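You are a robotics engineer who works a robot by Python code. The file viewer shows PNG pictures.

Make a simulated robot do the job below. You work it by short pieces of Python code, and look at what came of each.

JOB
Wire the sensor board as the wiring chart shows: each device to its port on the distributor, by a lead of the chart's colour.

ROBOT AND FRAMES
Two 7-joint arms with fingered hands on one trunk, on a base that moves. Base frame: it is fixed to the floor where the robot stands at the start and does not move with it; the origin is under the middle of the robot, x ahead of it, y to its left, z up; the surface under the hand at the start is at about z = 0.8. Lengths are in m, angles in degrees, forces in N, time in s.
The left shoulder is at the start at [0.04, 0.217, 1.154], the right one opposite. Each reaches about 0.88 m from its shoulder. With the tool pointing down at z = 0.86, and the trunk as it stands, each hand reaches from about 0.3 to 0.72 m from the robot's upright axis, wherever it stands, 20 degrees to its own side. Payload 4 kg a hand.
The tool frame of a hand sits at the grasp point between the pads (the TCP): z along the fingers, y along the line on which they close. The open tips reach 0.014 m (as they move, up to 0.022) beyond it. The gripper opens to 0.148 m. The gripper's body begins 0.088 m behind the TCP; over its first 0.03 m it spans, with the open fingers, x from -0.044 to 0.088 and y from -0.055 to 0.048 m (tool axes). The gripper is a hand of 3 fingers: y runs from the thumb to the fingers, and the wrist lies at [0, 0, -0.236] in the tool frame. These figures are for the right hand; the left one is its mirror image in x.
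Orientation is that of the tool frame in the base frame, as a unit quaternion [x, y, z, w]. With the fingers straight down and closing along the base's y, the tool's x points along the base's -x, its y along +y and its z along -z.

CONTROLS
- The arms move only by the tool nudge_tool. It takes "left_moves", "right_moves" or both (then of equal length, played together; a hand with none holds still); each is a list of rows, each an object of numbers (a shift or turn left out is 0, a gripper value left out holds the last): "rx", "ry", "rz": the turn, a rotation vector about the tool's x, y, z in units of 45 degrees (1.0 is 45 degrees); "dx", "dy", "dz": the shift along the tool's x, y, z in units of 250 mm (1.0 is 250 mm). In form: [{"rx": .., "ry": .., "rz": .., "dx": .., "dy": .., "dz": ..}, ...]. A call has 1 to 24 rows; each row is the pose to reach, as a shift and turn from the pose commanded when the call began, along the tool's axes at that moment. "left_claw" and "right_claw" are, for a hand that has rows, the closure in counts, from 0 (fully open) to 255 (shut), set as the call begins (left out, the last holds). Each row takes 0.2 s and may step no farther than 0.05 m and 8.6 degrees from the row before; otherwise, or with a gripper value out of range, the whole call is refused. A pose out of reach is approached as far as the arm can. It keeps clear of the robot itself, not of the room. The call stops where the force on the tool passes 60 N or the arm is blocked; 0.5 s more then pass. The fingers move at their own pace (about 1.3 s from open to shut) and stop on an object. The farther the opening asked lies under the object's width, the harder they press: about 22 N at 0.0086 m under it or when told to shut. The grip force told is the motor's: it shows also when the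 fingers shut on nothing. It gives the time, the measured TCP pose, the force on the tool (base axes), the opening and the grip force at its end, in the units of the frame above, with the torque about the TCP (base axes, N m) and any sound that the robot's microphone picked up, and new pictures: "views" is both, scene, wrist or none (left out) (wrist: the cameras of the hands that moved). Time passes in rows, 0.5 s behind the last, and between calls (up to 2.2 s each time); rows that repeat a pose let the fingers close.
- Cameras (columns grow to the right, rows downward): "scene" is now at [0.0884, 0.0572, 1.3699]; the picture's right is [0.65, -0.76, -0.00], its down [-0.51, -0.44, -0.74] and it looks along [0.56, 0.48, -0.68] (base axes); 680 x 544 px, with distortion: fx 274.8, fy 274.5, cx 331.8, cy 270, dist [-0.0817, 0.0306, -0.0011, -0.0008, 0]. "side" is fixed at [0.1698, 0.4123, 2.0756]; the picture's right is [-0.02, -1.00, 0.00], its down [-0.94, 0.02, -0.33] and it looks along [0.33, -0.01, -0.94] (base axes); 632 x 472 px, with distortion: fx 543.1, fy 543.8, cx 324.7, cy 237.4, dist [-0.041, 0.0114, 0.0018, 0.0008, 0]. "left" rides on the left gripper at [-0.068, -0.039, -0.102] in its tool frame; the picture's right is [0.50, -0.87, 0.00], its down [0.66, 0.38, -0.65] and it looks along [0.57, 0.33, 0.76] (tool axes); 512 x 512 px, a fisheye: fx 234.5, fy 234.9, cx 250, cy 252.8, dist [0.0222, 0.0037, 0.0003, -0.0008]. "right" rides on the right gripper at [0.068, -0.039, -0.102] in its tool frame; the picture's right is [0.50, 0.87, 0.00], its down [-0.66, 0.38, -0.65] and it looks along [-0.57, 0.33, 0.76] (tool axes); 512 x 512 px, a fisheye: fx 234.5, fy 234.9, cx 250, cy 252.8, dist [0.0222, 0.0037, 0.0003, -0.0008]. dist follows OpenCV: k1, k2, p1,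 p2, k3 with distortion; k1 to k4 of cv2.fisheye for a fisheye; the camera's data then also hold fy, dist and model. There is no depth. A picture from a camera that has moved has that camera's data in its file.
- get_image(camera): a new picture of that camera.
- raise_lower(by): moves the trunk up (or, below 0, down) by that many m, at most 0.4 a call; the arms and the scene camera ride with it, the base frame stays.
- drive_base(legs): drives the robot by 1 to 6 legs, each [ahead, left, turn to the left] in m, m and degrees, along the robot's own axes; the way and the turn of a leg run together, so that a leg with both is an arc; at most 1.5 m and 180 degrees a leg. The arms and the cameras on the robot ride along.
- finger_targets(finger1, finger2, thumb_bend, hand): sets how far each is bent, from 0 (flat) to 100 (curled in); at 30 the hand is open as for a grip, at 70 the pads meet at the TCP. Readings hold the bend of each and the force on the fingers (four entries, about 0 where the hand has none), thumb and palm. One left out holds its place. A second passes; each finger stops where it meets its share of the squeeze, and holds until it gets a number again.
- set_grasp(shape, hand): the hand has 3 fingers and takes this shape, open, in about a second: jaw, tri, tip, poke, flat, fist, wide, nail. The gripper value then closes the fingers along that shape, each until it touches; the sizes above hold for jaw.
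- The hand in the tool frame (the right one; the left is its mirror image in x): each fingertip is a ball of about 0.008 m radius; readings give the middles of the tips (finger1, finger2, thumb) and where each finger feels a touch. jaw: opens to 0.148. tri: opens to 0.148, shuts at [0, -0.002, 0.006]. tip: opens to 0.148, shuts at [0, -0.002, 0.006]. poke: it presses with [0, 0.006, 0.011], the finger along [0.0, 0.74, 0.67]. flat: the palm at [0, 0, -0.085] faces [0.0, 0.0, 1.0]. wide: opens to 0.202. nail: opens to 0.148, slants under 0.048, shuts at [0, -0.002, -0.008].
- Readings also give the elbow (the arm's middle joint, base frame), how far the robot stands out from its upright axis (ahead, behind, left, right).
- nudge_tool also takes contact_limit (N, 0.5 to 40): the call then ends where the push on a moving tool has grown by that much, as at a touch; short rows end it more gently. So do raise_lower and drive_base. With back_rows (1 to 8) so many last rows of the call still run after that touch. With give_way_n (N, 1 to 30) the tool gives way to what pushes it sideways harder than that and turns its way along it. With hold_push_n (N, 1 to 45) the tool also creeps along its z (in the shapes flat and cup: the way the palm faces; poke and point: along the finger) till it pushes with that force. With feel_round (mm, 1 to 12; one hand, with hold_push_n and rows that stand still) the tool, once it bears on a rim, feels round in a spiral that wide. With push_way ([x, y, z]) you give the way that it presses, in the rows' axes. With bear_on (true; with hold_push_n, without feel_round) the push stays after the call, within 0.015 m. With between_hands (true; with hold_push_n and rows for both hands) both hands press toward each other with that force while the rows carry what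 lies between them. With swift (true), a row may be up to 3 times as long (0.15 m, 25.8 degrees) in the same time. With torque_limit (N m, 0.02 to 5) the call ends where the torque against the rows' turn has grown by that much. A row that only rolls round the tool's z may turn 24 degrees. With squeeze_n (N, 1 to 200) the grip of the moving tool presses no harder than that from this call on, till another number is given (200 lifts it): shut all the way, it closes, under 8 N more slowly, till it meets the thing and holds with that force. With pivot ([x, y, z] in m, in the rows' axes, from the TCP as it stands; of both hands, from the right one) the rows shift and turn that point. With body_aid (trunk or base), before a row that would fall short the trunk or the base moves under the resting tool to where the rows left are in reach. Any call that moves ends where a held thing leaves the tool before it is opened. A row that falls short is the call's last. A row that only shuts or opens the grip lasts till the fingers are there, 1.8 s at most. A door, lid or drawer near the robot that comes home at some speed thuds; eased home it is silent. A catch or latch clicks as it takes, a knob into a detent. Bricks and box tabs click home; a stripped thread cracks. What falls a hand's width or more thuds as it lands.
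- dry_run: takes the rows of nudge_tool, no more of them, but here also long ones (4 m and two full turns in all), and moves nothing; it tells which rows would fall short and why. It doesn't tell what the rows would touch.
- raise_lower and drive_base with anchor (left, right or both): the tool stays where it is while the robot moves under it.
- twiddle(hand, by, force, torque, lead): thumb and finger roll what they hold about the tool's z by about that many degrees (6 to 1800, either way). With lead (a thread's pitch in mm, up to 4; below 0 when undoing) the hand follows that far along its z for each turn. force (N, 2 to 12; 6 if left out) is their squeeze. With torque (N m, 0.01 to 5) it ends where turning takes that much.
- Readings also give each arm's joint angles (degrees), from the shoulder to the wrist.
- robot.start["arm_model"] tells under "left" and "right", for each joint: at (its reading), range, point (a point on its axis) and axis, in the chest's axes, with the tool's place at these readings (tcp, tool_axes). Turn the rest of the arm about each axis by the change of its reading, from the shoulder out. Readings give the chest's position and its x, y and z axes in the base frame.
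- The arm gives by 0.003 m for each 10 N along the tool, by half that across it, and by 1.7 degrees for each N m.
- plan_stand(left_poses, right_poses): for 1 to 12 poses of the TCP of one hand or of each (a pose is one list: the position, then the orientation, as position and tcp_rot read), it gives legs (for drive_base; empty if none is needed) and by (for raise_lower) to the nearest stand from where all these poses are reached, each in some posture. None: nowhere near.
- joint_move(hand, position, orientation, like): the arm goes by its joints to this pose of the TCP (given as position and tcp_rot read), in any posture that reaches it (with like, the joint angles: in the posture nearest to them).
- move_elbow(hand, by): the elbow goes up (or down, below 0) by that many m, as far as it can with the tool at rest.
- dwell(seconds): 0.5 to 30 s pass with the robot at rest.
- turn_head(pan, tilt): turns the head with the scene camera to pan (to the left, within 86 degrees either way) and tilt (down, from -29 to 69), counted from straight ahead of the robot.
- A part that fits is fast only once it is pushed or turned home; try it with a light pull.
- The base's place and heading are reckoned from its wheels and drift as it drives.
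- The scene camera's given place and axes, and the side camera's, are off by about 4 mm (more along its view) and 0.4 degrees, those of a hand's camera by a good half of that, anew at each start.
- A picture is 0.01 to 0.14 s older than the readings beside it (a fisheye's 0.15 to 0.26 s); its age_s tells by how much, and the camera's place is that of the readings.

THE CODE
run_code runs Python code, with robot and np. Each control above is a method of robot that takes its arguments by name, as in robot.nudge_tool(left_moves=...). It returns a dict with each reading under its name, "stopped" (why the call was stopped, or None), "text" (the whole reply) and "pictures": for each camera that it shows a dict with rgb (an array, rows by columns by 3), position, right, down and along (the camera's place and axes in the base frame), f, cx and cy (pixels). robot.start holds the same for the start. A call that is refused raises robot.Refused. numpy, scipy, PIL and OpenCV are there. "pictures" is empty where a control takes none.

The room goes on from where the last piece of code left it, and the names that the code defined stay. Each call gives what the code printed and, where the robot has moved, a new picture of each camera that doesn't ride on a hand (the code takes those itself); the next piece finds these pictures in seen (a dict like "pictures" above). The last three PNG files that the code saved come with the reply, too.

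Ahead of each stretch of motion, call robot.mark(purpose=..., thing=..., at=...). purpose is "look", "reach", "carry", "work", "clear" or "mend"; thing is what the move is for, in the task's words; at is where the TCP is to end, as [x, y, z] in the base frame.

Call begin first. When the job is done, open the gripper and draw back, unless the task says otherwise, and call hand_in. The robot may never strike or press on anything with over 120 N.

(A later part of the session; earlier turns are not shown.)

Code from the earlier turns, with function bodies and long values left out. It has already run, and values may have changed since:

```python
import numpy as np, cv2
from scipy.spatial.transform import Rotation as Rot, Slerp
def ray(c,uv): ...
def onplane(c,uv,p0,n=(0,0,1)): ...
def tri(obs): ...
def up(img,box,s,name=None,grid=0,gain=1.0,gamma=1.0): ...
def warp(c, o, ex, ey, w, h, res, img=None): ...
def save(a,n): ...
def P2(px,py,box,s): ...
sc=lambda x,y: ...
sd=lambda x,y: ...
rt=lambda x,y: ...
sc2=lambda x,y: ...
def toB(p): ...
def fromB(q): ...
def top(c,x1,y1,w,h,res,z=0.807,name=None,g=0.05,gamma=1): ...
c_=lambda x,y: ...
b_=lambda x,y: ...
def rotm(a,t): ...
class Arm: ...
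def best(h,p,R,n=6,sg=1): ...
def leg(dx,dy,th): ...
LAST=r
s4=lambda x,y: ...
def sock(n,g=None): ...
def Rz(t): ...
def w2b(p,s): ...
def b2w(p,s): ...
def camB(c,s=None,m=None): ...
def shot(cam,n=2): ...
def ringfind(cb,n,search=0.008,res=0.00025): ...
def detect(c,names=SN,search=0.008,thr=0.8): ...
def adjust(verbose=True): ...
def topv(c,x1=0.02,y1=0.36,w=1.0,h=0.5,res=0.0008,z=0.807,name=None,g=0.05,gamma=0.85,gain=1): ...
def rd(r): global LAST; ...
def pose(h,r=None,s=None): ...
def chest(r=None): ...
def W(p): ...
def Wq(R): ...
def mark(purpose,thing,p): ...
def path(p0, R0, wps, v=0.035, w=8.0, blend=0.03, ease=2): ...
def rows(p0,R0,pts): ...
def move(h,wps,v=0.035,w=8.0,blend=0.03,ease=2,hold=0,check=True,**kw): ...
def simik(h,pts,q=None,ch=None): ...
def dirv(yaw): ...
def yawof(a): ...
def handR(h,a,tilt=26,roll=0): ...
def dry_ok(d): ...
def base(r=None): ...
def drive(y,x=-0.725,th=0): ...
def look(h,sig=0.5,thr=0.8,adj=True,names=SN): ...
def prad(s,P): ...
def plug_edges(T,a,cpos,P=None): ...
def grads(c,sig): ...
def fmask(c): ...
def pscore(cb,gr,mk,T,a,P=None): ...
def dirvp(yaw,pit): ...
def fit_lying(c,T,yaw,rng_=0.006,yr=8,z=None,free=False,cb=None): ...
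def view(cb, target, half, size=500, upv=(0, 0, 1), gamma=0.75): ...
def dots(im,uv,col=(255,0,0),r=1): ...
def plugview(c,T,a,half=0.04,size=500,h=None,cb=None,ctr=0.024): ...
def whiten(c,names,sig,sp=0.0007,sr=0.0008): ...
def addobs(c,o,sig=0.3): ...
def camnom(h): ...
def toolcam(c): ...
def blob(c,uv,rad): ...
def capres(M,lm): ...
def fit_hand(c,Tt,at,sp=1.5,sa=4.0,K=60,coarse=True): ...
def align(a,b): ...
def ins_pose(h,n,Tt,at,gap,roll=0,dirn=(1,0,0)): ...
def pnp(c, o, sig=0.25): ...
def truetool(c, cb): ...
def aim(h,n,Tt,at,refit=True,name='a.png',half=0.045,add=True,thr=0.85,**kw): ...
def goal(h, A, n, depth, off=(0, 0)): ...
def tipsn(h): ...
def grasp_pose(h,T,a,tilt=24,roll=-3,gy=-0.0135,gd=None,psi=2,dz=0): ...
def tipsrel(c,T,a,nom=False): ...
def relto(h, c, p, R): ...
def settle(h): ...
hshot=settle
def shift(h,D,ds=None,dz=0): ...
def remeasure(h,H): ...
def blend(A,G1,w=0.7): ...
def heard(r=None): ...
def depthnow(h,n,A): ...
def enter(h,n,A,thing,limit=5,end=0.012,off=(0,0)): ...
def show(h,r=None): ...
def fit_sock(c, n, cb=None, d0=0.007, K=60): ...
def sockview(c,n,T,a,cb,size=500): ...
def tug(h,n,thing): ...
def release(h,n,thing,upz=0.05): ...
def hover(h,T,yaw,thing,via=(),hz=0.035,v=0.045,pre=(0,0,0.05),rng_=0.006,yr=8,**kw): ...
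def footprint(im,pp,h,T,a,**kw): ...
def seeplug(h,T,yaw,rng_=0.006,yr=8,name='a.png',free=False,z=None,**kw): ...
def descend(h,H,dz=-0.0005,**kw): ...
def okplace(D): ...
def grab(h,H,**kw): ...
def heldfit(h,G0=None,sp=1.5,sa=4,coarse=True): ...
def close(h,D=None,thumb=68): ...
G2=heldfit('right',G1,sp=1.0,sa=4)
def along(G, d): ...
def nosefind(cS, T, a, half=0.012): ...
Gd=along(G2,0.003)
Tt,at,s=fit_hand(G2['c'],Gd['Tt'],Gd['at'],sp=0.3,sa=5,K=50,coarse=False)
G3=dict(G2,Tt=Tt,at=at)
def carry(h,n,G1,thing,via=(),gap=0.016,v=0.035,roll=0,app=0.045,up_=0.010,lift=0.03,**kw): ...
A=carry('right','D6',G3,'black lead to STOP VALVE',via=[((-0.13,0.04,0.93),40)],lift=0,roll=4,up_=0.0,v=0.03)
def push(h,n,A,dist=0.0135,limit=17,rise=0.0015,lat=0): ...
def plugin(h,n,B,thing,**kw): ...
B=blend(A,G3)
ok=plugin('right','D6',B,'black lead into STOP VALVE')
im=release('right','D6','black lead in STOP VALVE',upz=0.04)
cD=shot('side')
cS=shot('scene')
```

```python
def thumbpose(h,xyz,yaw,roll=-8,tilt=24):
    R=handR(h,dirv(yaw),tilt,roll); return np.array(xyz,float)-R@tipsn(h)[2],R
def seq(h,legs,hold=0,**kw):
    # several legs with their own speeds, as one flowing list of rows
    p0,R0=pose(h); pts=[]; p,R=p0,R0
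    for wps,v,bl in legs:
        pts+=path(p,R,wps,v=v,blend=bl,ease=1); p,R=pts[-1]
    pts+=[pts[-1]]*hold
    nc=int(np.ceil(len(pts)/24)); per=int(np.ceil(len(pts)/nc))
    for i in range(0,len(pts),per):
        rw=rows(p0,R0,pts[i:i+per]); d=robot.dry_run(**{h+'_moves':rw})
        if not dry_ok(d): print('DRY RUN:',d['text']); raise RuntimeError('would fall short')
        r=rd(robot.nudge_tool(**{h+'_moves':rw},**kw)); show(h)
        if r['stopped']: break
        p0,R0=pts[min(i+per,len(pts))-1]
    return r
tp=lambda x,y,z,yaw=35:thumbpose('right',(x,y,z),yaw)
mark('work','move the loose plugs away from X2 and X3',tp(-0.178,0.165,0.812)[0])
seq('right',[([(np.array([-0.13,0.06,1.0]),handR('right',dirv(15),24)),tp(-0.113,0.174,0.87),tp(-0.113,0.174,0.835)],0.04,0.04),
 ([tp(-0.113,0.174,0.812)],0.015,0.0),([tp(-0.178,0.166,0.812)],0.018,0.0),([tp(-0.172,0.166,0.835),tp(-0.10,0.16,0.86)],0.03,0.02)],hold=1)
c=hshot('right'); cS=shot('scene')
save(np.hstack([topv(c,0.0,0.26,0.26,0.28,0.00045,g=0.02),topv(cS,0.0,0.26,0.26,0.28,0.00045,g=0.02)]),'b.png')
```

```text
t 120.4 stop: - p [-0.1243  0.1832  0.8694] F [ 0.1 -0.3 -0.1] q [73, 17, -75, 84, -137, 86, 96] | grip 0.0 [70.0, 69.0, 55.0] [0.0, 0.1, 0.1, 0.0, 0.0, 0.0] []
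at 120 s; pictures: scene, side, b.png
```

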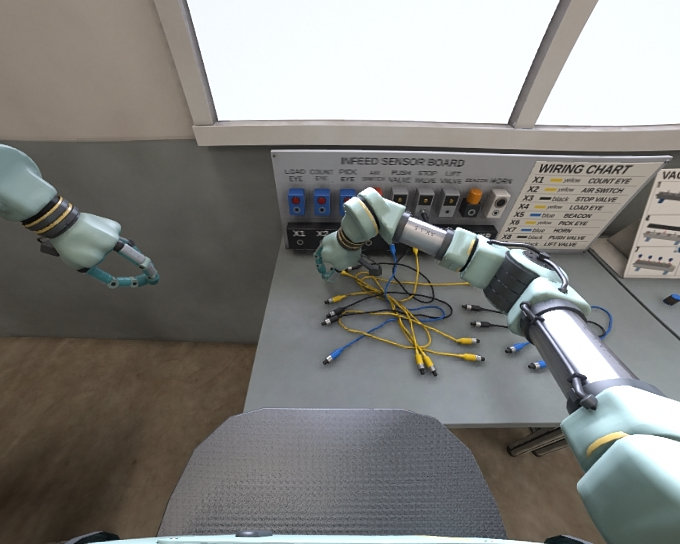

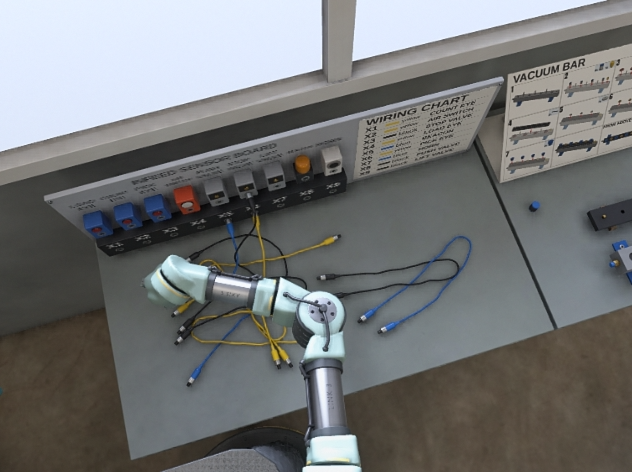

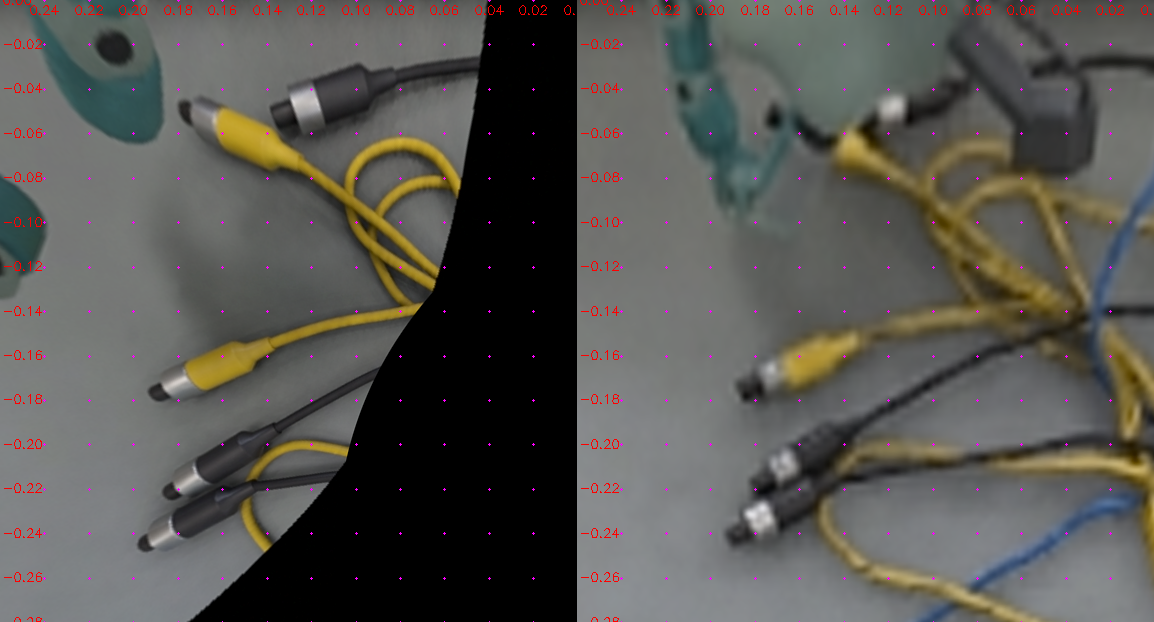

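```python
def hshot(h):
    shot(h,1); c=shot(h,2); c['r']=LAST; return c
def fshot(k):
    shot(k,1); return shot(k,2)
mark('work','move the yellow plug away from the black one',tp(-0.085,0.163,0.812)[0])
pg,R=grasp_pose('right',(-0.102,0.183),dirv(90))
seq('right',[([tp(-0.043,0.156,0.85),tp(-0.040,0.155,0.83)],0.03,0.02),
 ([tp(-0.040,0.155,0.811)],0.015,0.0),([tp(-0.087,0.163,0.811)],0.018,0.0),([tp(-0.083,0.163,0.835),(pg+[0,0,0.04],R)],0.03,0.02)],hold=2)
c=hshot('right'); cS=fshot('scene')
save(np.hstack([topv(c,0.0,0.24,0.22,0.22,0.0004,g=0.02),topv(cS,0.0,0.24,0.22,0.22,0.0004,g=0.02)]),'b.png')
```

```text
t 124.7 stop: - p [-0.1126  0.1508  0.8569] F [ 0.  -0.   0.3] q [78, 17, -81, 65, -112, 85, 22] | grip 0.0 [70.0, 69.0, 54.0] [0.1, 0.1, 0.0, 0.0, 0.0, 0.0] []
at 125 s; pictures: scene, side, b.png
```

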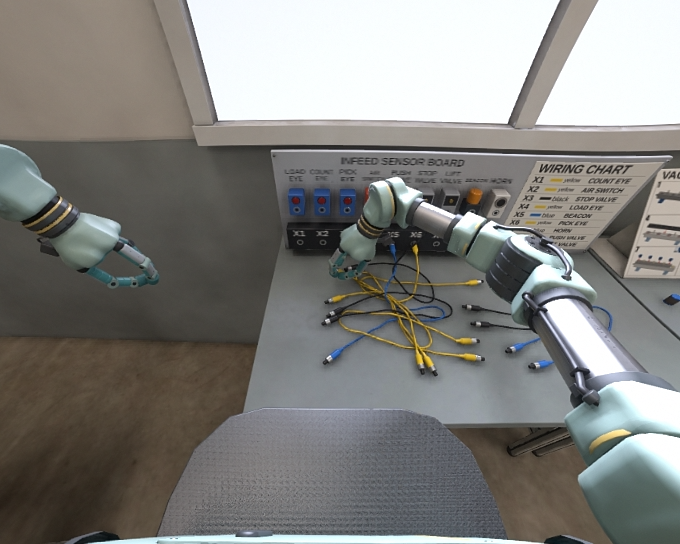

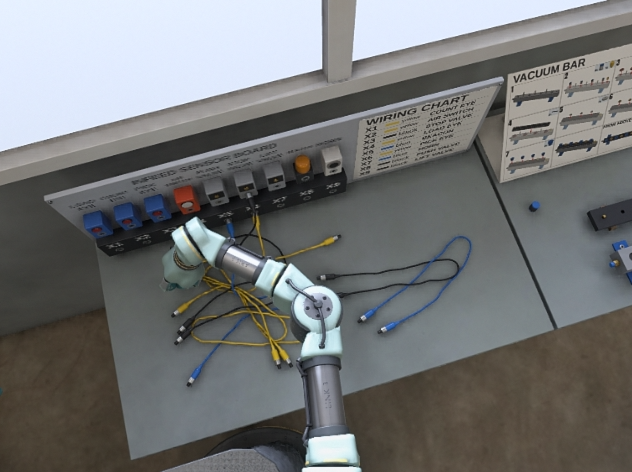

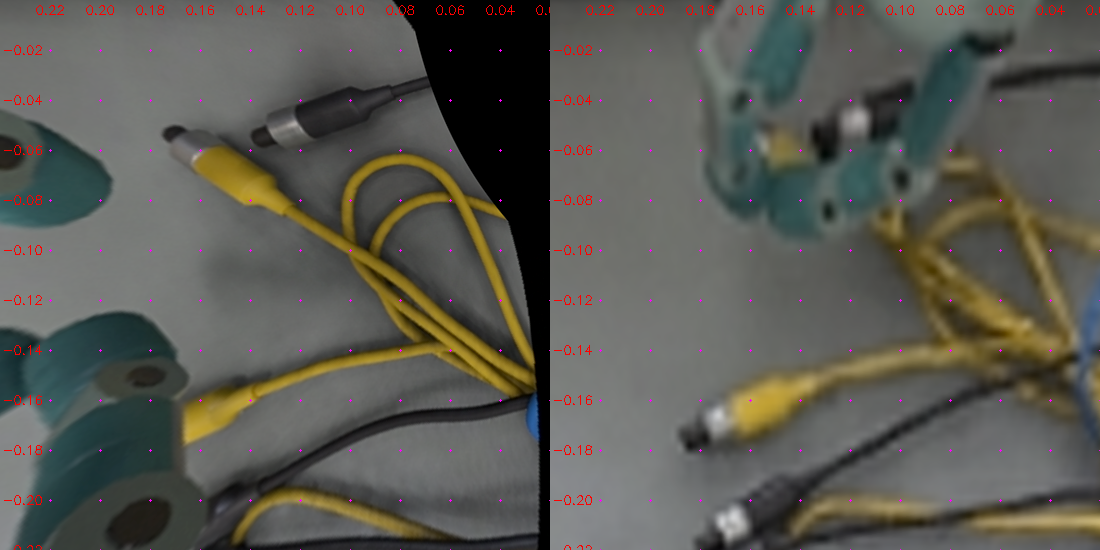

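```python
tq=lambda x,y,z,yaw=68:thumbpose('right',(x,y,z),yaw,roll=0)
mark('reach','yellow lead for X2',tq(-0.077,0.148,0.812)[0])
seq('right',[([tq(-0.048,0.157,0.845),tq(-0.046,0.157,0.83)],0.025,0.015),
 ([tq(-0.046,0.157,0.814)],0.012,0.0),([tq(-0.064,0.156,0.814),tq(-0.077,0.148,0.814)],0.010,0.004)],hold=2)
H=seeplug('right',(-0.080,0.184),70,0.010,12); print(tipsrel(H['c'],H['T'],H['a'],True))
```

```text
t 127.3 stop: - p [-0.1112  0.1591  0.8203] F [ 0.1 -0.3  0.2] q [73, 18, -80, 72, -122, 78, 52] | grip 0.0 [70.0, 69.0, 54.0] [0.0, 0.0, 0.0, 0.0, 0.2, 0.0] []
plug [-0.0825  0.1791  0.8071] yaw 74.8 pitch 0.0 s 2.64 ['X3']
[[32.2, 26.0, 4.9], [18.4, 24.6, 11.0], [30.2, -14.8, 7.9]]
at 127 s; pictures: scene, side, a.png
```

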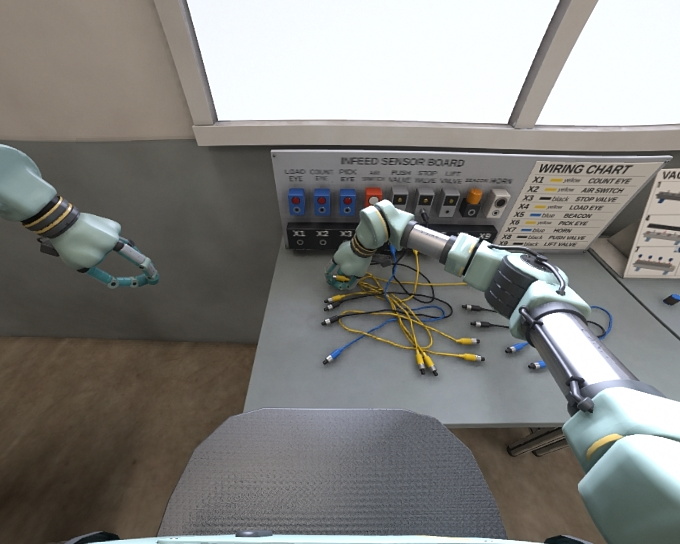

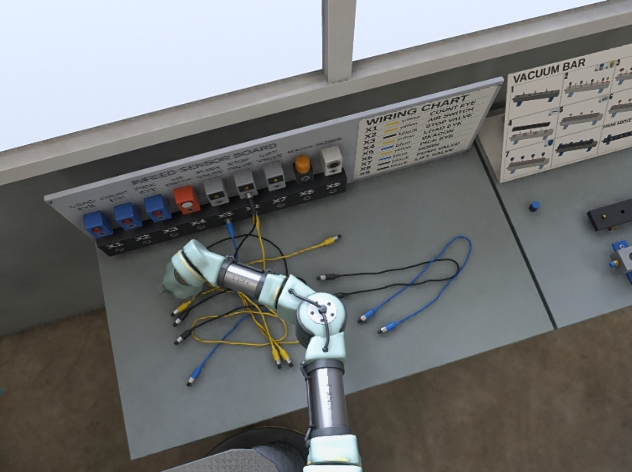

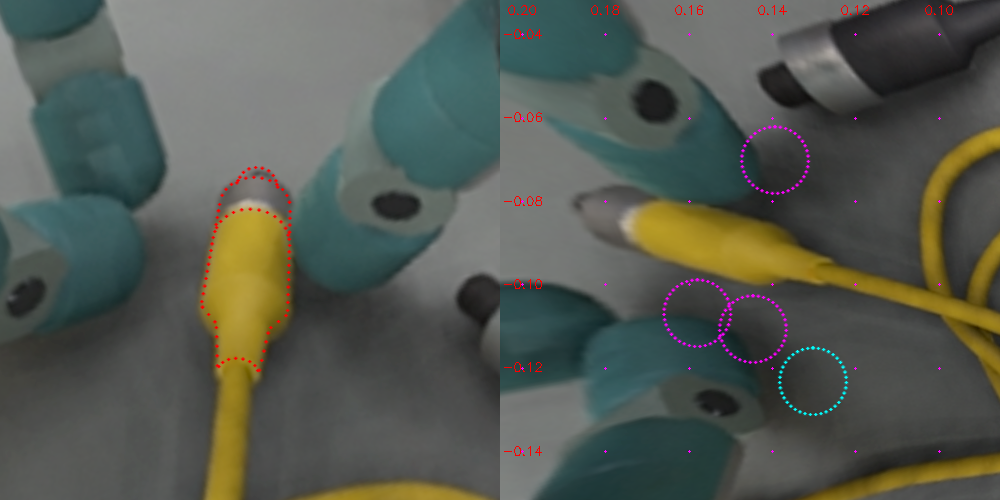

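```python
def adjust_on(h,H,dz=-0.0015,n=3,**kw):
    pg,R=grasp_pose(h,H['T'],H['a'],**kw); pg,R=relto(h,H['c'],pg,R); p0,R0=pose(h); rv=Rot.from_matrix(R0.T@R).as_rotvec()
    n=max(n,int(np.ceil(np.degrees(np.linalg.norm(rv))/6))); zt=max(p0[2],pg[2]+0.002)
    pts=[(np.r_[(p0+f*(pg-p0))[:2],zt+(pg[2]+0.002-zt)*f],R0@Rot.from_rotvec(f*rv).as_matrix()) for f in np.arange(1,n+1)/n]+[(pg+[0,0,dz],R)]*2
    rd(robot.nudge_tool(**{h+'_moves':rows(p0,R0,pts)})); show(h)
    return remeasure(h,H)
def close(h,thumb=68):
    rd(robot.finger_targets(thumb_bend=thumb,hand=h))
    if LAST[h+'_grasp_force']<17: rd(robot.dwell(seconds=0.5))
    show(h); G1=heldfit(h); t=LAST.get(h+'_touch')
    G1['tz']=np.mean([a[2] for a in t]) if t and all(t) else 1; print('width',LAST[h+'_width'],'mean touch z %.4f'%G1['tz'],'tcp z %.4f'%toolcam(G1['c'])[0][2])
    cS=fshot('scene'); G1['im']=np.hstack([G1['im'],plugview(cS,G1['T'],G1['a'],0.05,450)]); G1['cS']=cS
    return G1
D=adjust_on('right',H,gy=-0.0205,psi=0,gd=0.0335); save(D['im'],'a.png')
if okplace(D): G1=close('right'); save(np.hstack([D['im'],G1['im']]),'a.png')
```

```text
t 129.0 stop: - p [-0.1121  0.1521  0.8171] F [-0.5 -0.8  2.3] q [73, 18, -81, 70, -119, 78, 42] | grip 1.8 [70.0, 69.0, 54.0] [2.8, 0.0, 0.1, 0.1, 0.1, 0.0] []
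plug [-0.0838  0.1822  0.8069] yaw 75.5 s 2.65, axial vs hover 2.7 tips s,l,u [[39.6, 23.7, 1.4], [25.7, 23.9, 7.5], [33.2, -16.7, 4.7]]
t 131.0 stop: - p [-0.114   0.1503  0.8183] F [-0.8 -1.9  5.5] q [73, 18, -81, 70, -119, 78, 42] | grip 24.1 [69.0, 68.0, 67.0] [17.6, 10.3, 0.1, 0.0, 21.0, 0.0] []
held [-29.2  -4.7  25.3] [-0.912 -0.035  0.409] s 2.56 nose [-0.0995  0.1858  0.8068] yaw 72.7 pitch -0.4 tips [[40.1, 10.6, 1.8], [26.9, 9.9, 9.2], [33.4, -14.3, 4.2]] [[0.0068, 0.002, 0.0099], [-0.0085, 0.0002, 0.0131], [-0.0002, -0.0139, 0.0082]]
width 0.0106 mean touch z 0.0104 tcp z 0.8181
at 131 s; pictures: scene, side, a.png
```

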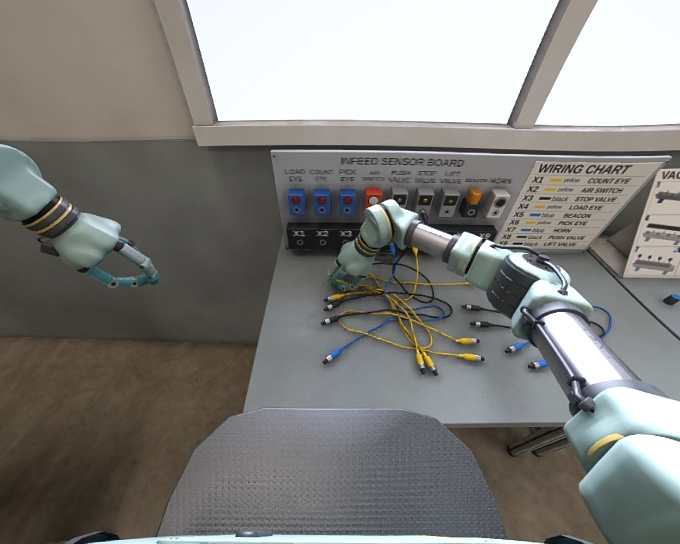

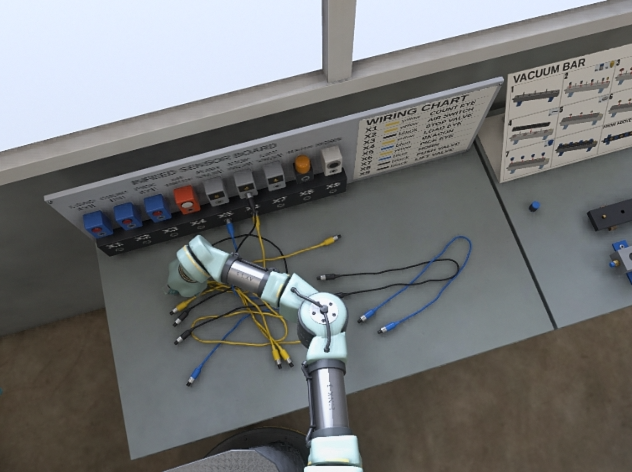

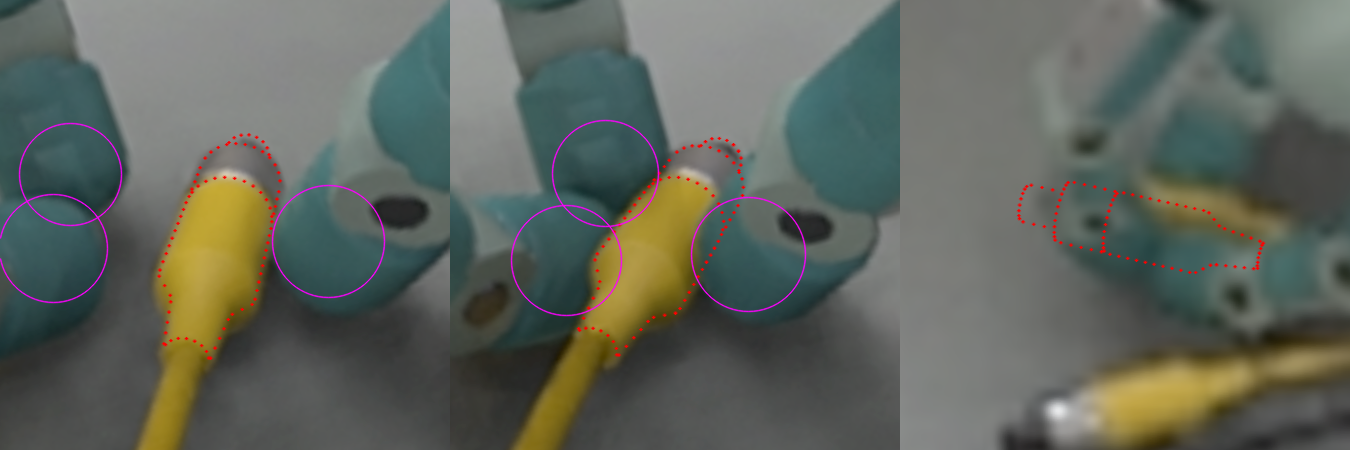

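```python
A=carry('right','X2',G1,'yellow lead to X2',v=0.028,app=0.035,up_=0.004)
cS=fshot('scene'); topv(cS,-0.0,0.33,0.65,0.45,0.0007,name='b.png')
```

```text
t 134.2 stop: - p [-0.0525  0.1995  0.8683] F [-0.4 -1.2  0.3] q [83, 1, -90, 59, -143, 88, 125] | grip 21.4 [68.0, 68.0, 67.0] [10.1, 11.2, 0.0, 0.0, 21.0, 0.1] []
touch [[0.0059, 0.0017, 0.0073], [-0.0074, 0.0007, 0.0117], [0.001, -0.0127, 0.0078]]
socks ['X1', 'X4', 'D3'] rms 0.11 corr [ 0.8 -0.6 -1. ] | plug tool [-29.2  -5.4  24.4] [-0.923 -0.058  0.381] s 2.48
  tip-socket mm [-17.7  -1.1  -3.3] yaw -1.0 pitch 1.3 | true-read tcp [-2.   1.   0.2]
at 134 s; pictures: scene, side, a.png, b.png
```

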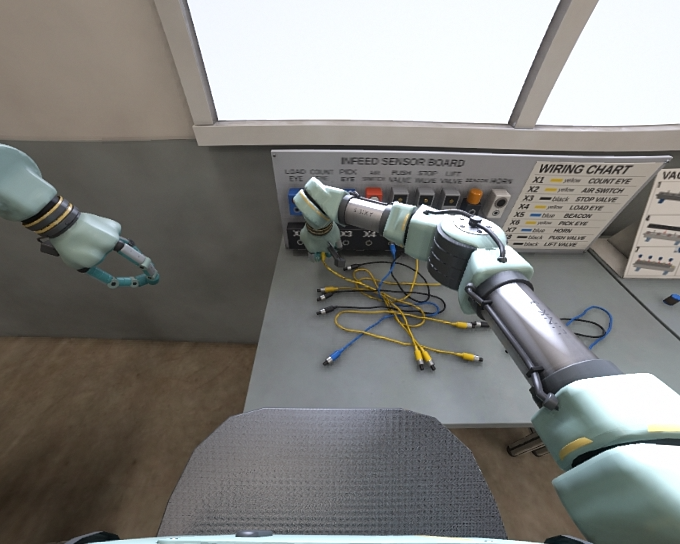

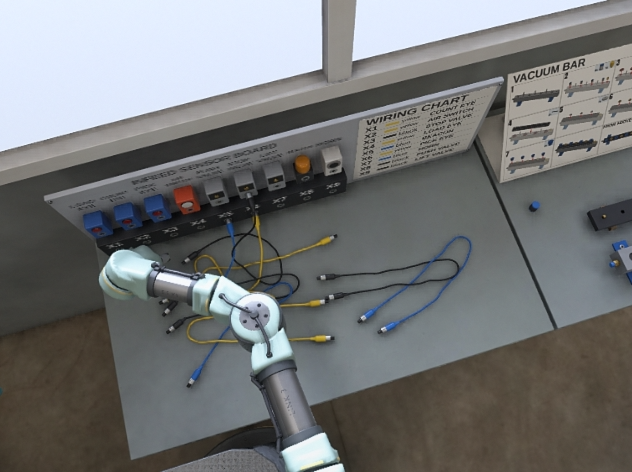

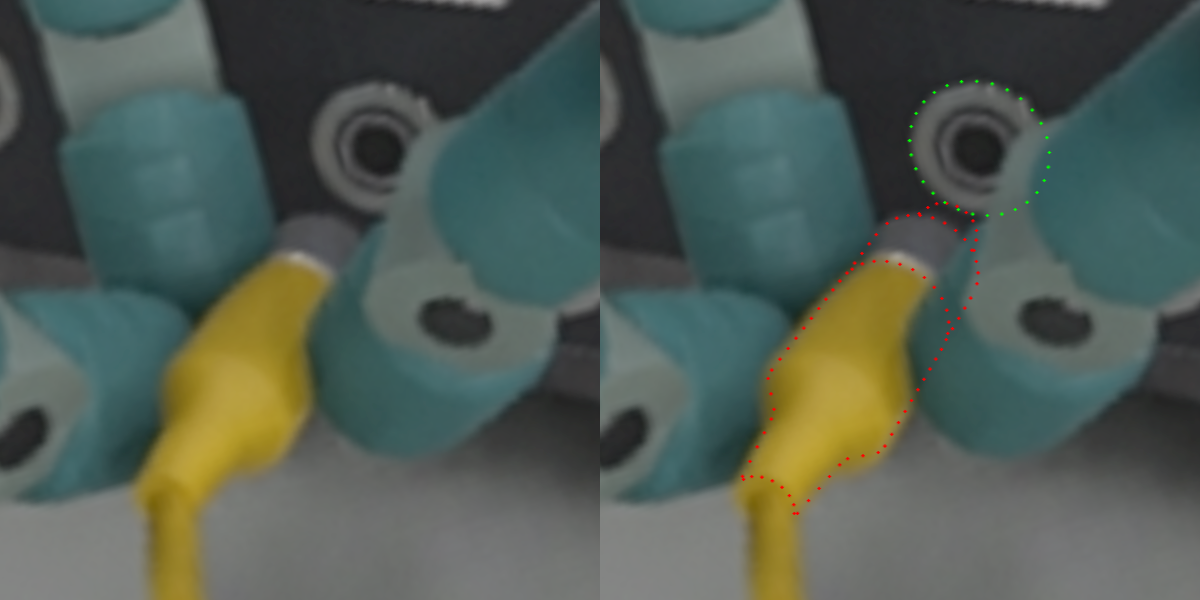

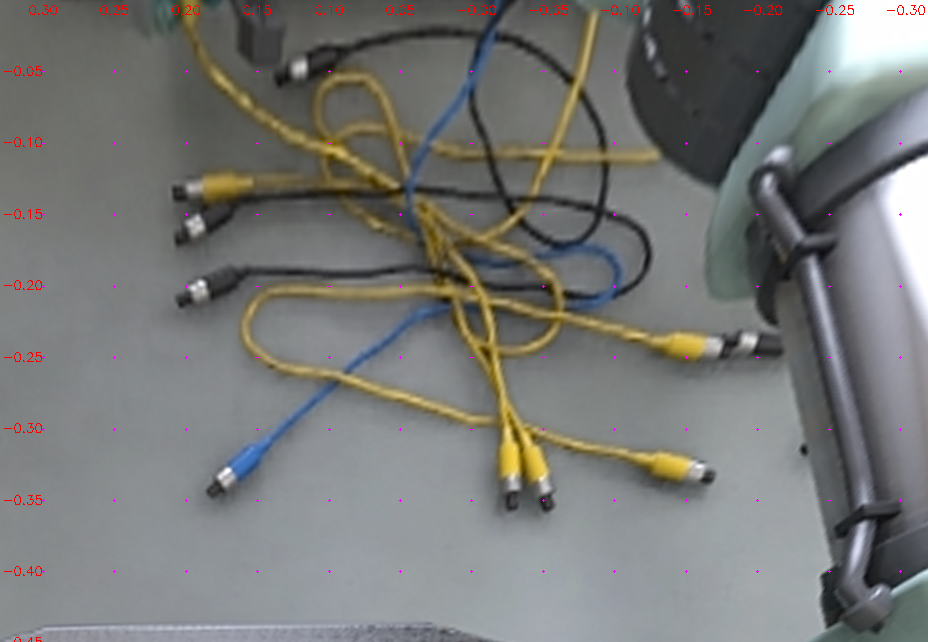

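```python
B=blend(A,G1)
ok=plugin('right','X2',B,'yellow lead into X2',dist=0.012); print(ok)
```

```text
t 138.0 stop: stopped in row 14 (right hand): the force on the tool changed by as much as p [-0.0261  0.2019  0.874 ] F [-2.3 -0.3 -1. ] q [83, -4, -88, 46, -139, 85, 117] | grip 21.0 [68.0, 69.0, 67.0] [10.1, 11.3, 0.0, 0.0, 20.8, 0.0] []
socks ['X3', 'X4'] rms 0.06 corr [ 0.7 -0.1 -0.2] | plug tool [-29.2  -5.2  24.7] [-0.92  -0.051  0.389] s 0.00
  tip-socket mm [9.6 0.9 0. ] yaw -0.2 pitch 0.2 | true-read tcp [-1.   0.2 -1.6]
t 140.1 stop: stopped in row 8 (right hand): the force on the tool changed by as much as  p [-0.0244  0.2025  0.8733] F [-7.2 -2.7 -1.6] q [83, -5, -88, 42, -138, 85, 115] | grip 21.4 [67.0, 69.0, 66.0] [9.9, 10.5, 0.0, 0.0, 22.3, 0.1] []
socks ['X3', 'X4'] rms 0.10 corr [ 0.8 -0.7 -1.5] | plug tool [-29.2  -5.2  24.7] [-0.92  -0.051  0.389] s 0.00
  tip-socket mm [12.   1.   0.4] yaw -0.8 pitch -0.7 | true-read tcp [-0.1  0.  -0.1]
False
at 140 s; pictures: scene, side, a.png
```

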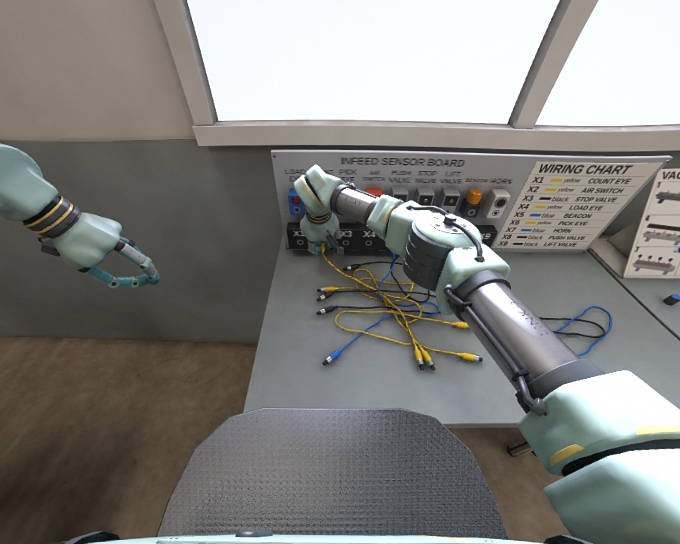

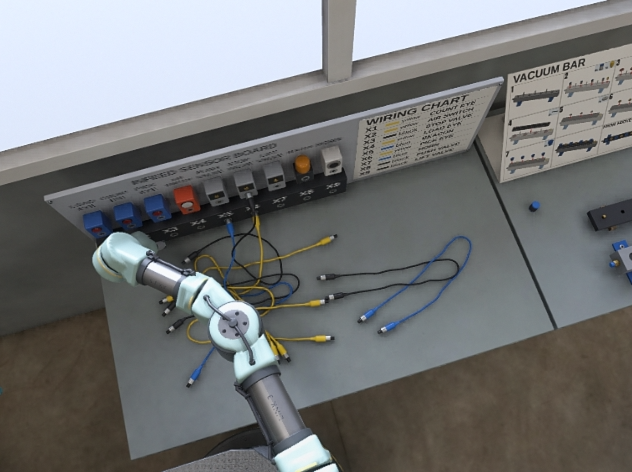

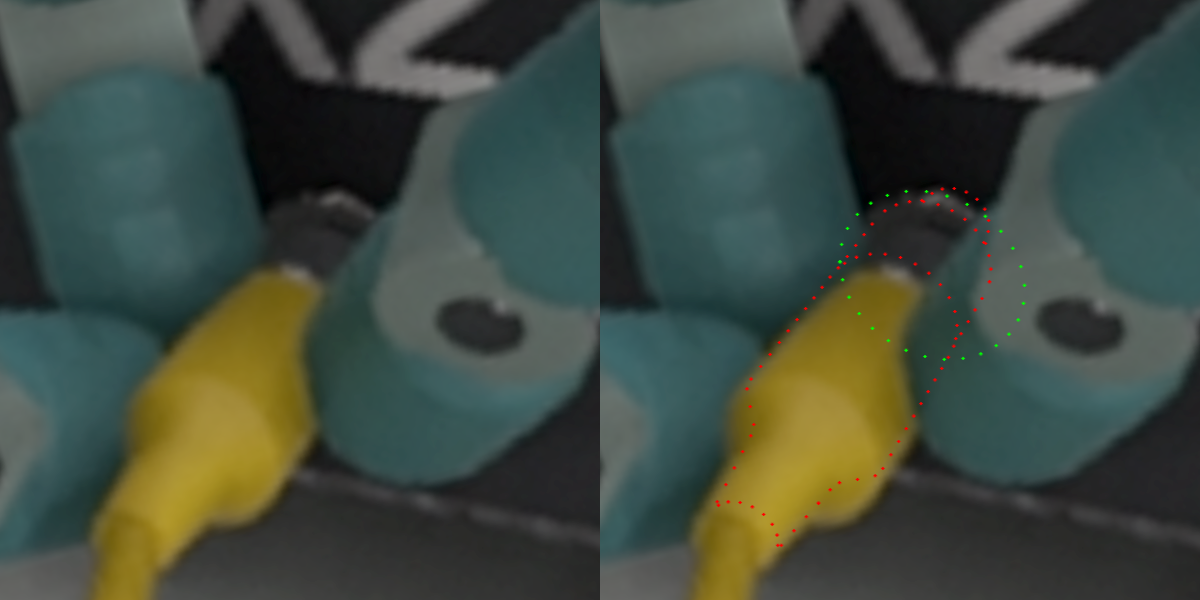

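```python
c=hshot('right'); T,a,cb=fit_sock(c,'X2'); print(tipsrel(c,T,a),LAST['right_touch'],LAST['right_torque'])
im=sockview(c,'X2',T,a,cb)
cl=hshot('left'); im2=view(camB(cl),sock('X2')+[-0.02,0,0],0.06,500,gamma=0.6)[0]
save(np.hstack([im,im2]),'a.png')
```

```text
in socket: depth,yaw,pitch,dy,dz [([3.2, 1.1, -8.0, -0.2, -0.1], np.float64(-141.8)), ([5.8, -0.3, -5.5, -0.1, -0.0], np.float64(-141.5)), ([4.9, 0.2, -6.3, -0.1, 0.0], np.float64(-141.4))]
[[30.5, 12.8, -2.5], [18.4, 11.9, 5.9], [23.5, -11.6, 3.4]] [[0.0081, 0.0016, 0.0076], [-0.0058, 0.0024, 0.0129], [0.0005, -0.013, 0.0072]] [-0.04, 0.06, -0.11]
at 140 s; pictures: a.png
```

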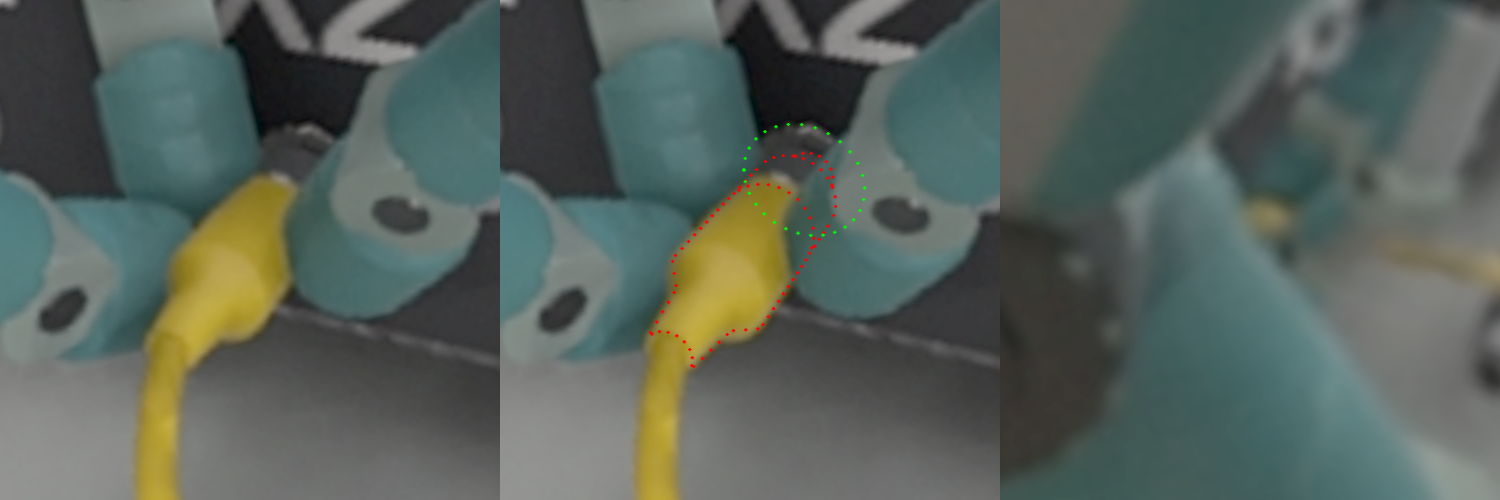

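```python
p0,R0=pose('right'); pts=[(p0+np.array(d)/1000,R0) for d in [(-1.5,-1.5,-0.5),(-2,-3,-1),(-0.5,-3,-1),(1,-3,-1),(2.5,-3,-1),(4,-3,-1),(5.5,-3,-1),(7,-3,-1)]]
rd(robot.nudge_tool(right_moves=rows(p0,R0,pts),contact_limit=17)); show('right'); print(LAST['right_fingertips'],LAST.get('right_touch'),LAST['right_torque'])
A4=depthnow('right','X2',B)
```

```text
t 142.2 stop: - p [-0.0223  0.2012  0.8735] F [-15.9  -0.1   0.4] q [83, -5, -88, 42, -137, 84, 114] | grip 20.9 [66.0, 70.0, 67.0] [10.2, 11.8, 0.1, 0.0, 20.3, 0.0] []
[[0.0096, 0.0081, 0.0083], [-0.0045, 0.007, 0.0063], [0.0, -0.0167, 0.0079]] [[0.0085, 0.0029, 0.008], [-0.0053, 0.0027, 0.0127], [0.0011, -0.0117, 0.0086]] [-0.06, 0.18, -0.11]
socks ['X3', 'X4', 'D3'] rms 0.05 corr [ 1.4 -0.6  0.9] | plug tool [-29.2  -5.2  24.7] [-0.92  -0.051  0.389] s 0.00
  tip-socket mm [13.2 -0.1  0.8] yaw -0.3 pitch -0.3 | true-read tcp [-1.2 -0.1  0. ]
at 142 s; pictures: scene, side, a.png
```

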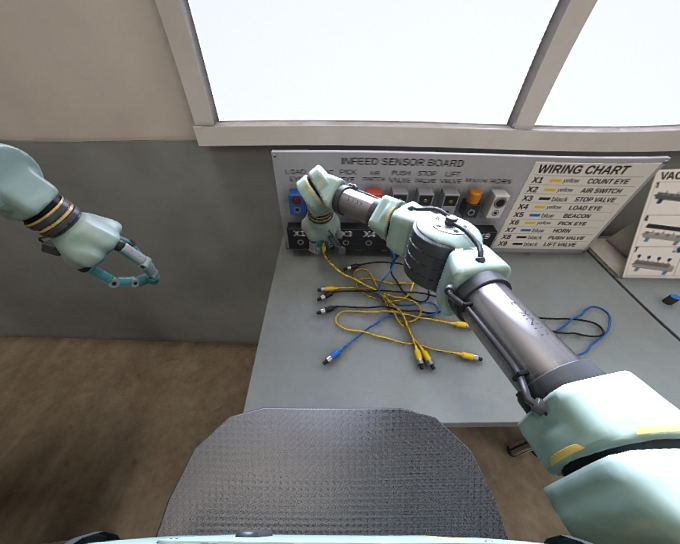

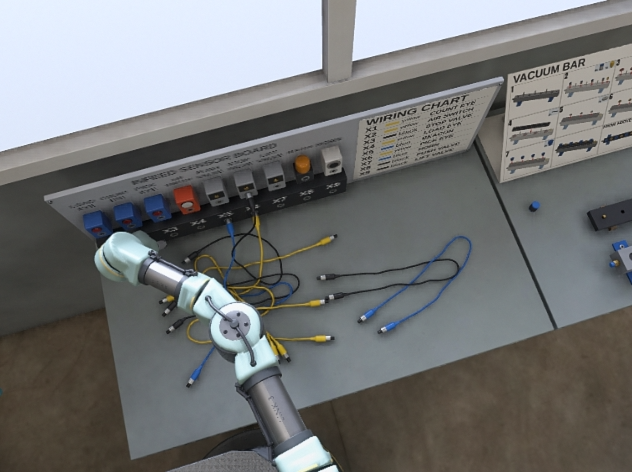

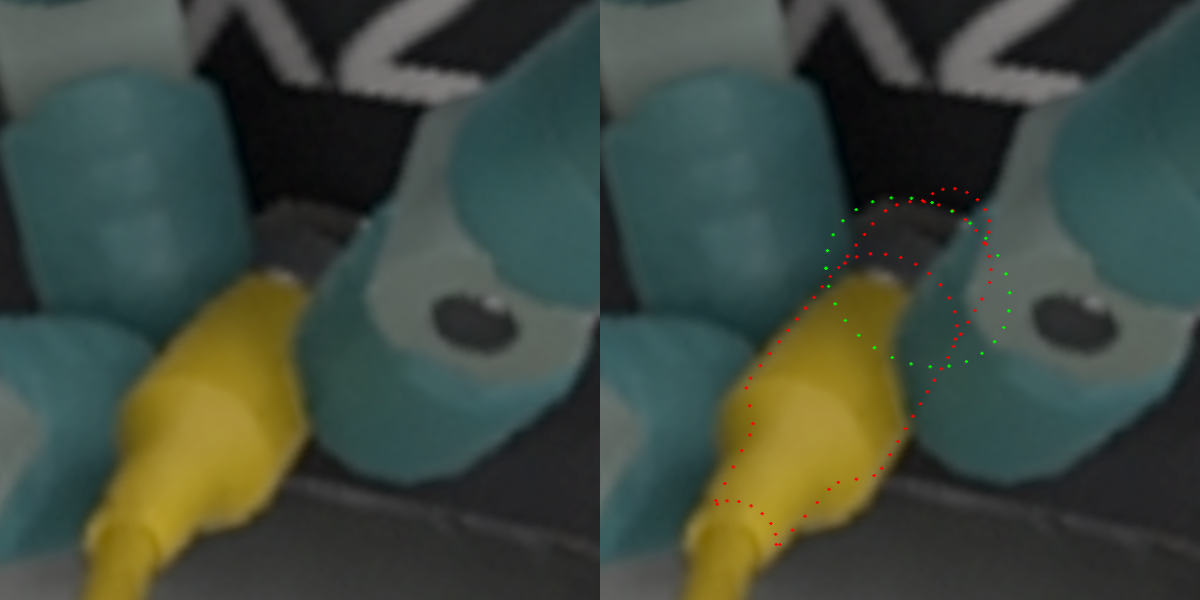

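```python
p0,R0=pose('right'); pts=[(p0+np.array([-d,0,0])/1000,R0) for d in [3,6,8.5,10.5,12,12,12]]
rd(robot.nudge_tool(right_moves=rows(p0,R0,pts))); show('right')
A5=depthnow('right','X2',B)
ims=[view(a_['cb'],sock('X2')+[-0.008,0,0.003],0.016,400,gamma=0.4)[0] for a_ in [A4,A5]]; save(np.hstack(ims),'a.png')
```

```text
t 143.6 stop: - p [-0.0246  0.2006  0.8735] F [ 5.   2.3 -2.9] q [83, -3, -88, 48, -139, 84, 118] | grip 20.1 [67.0, 69.0, 67.0] [10.5, 10.8, 0.0, 0.0, 18.5, 0.0] []
socks ['X3', 'X4', 'D3'] rms 0.04 corr [ 0.7 -0.4 -0.3] | plug tool [-29.2  -5.2  24.7] [-0.92  -0.051  0.389] s 0.00
  tip-socket mm [11.2 -0.4  0.9] yaw -0.1 pitch 0.6 | true-read tcp [-1.   0.  -0.5]
at 144 s; pictures: scene, side, a.png
```

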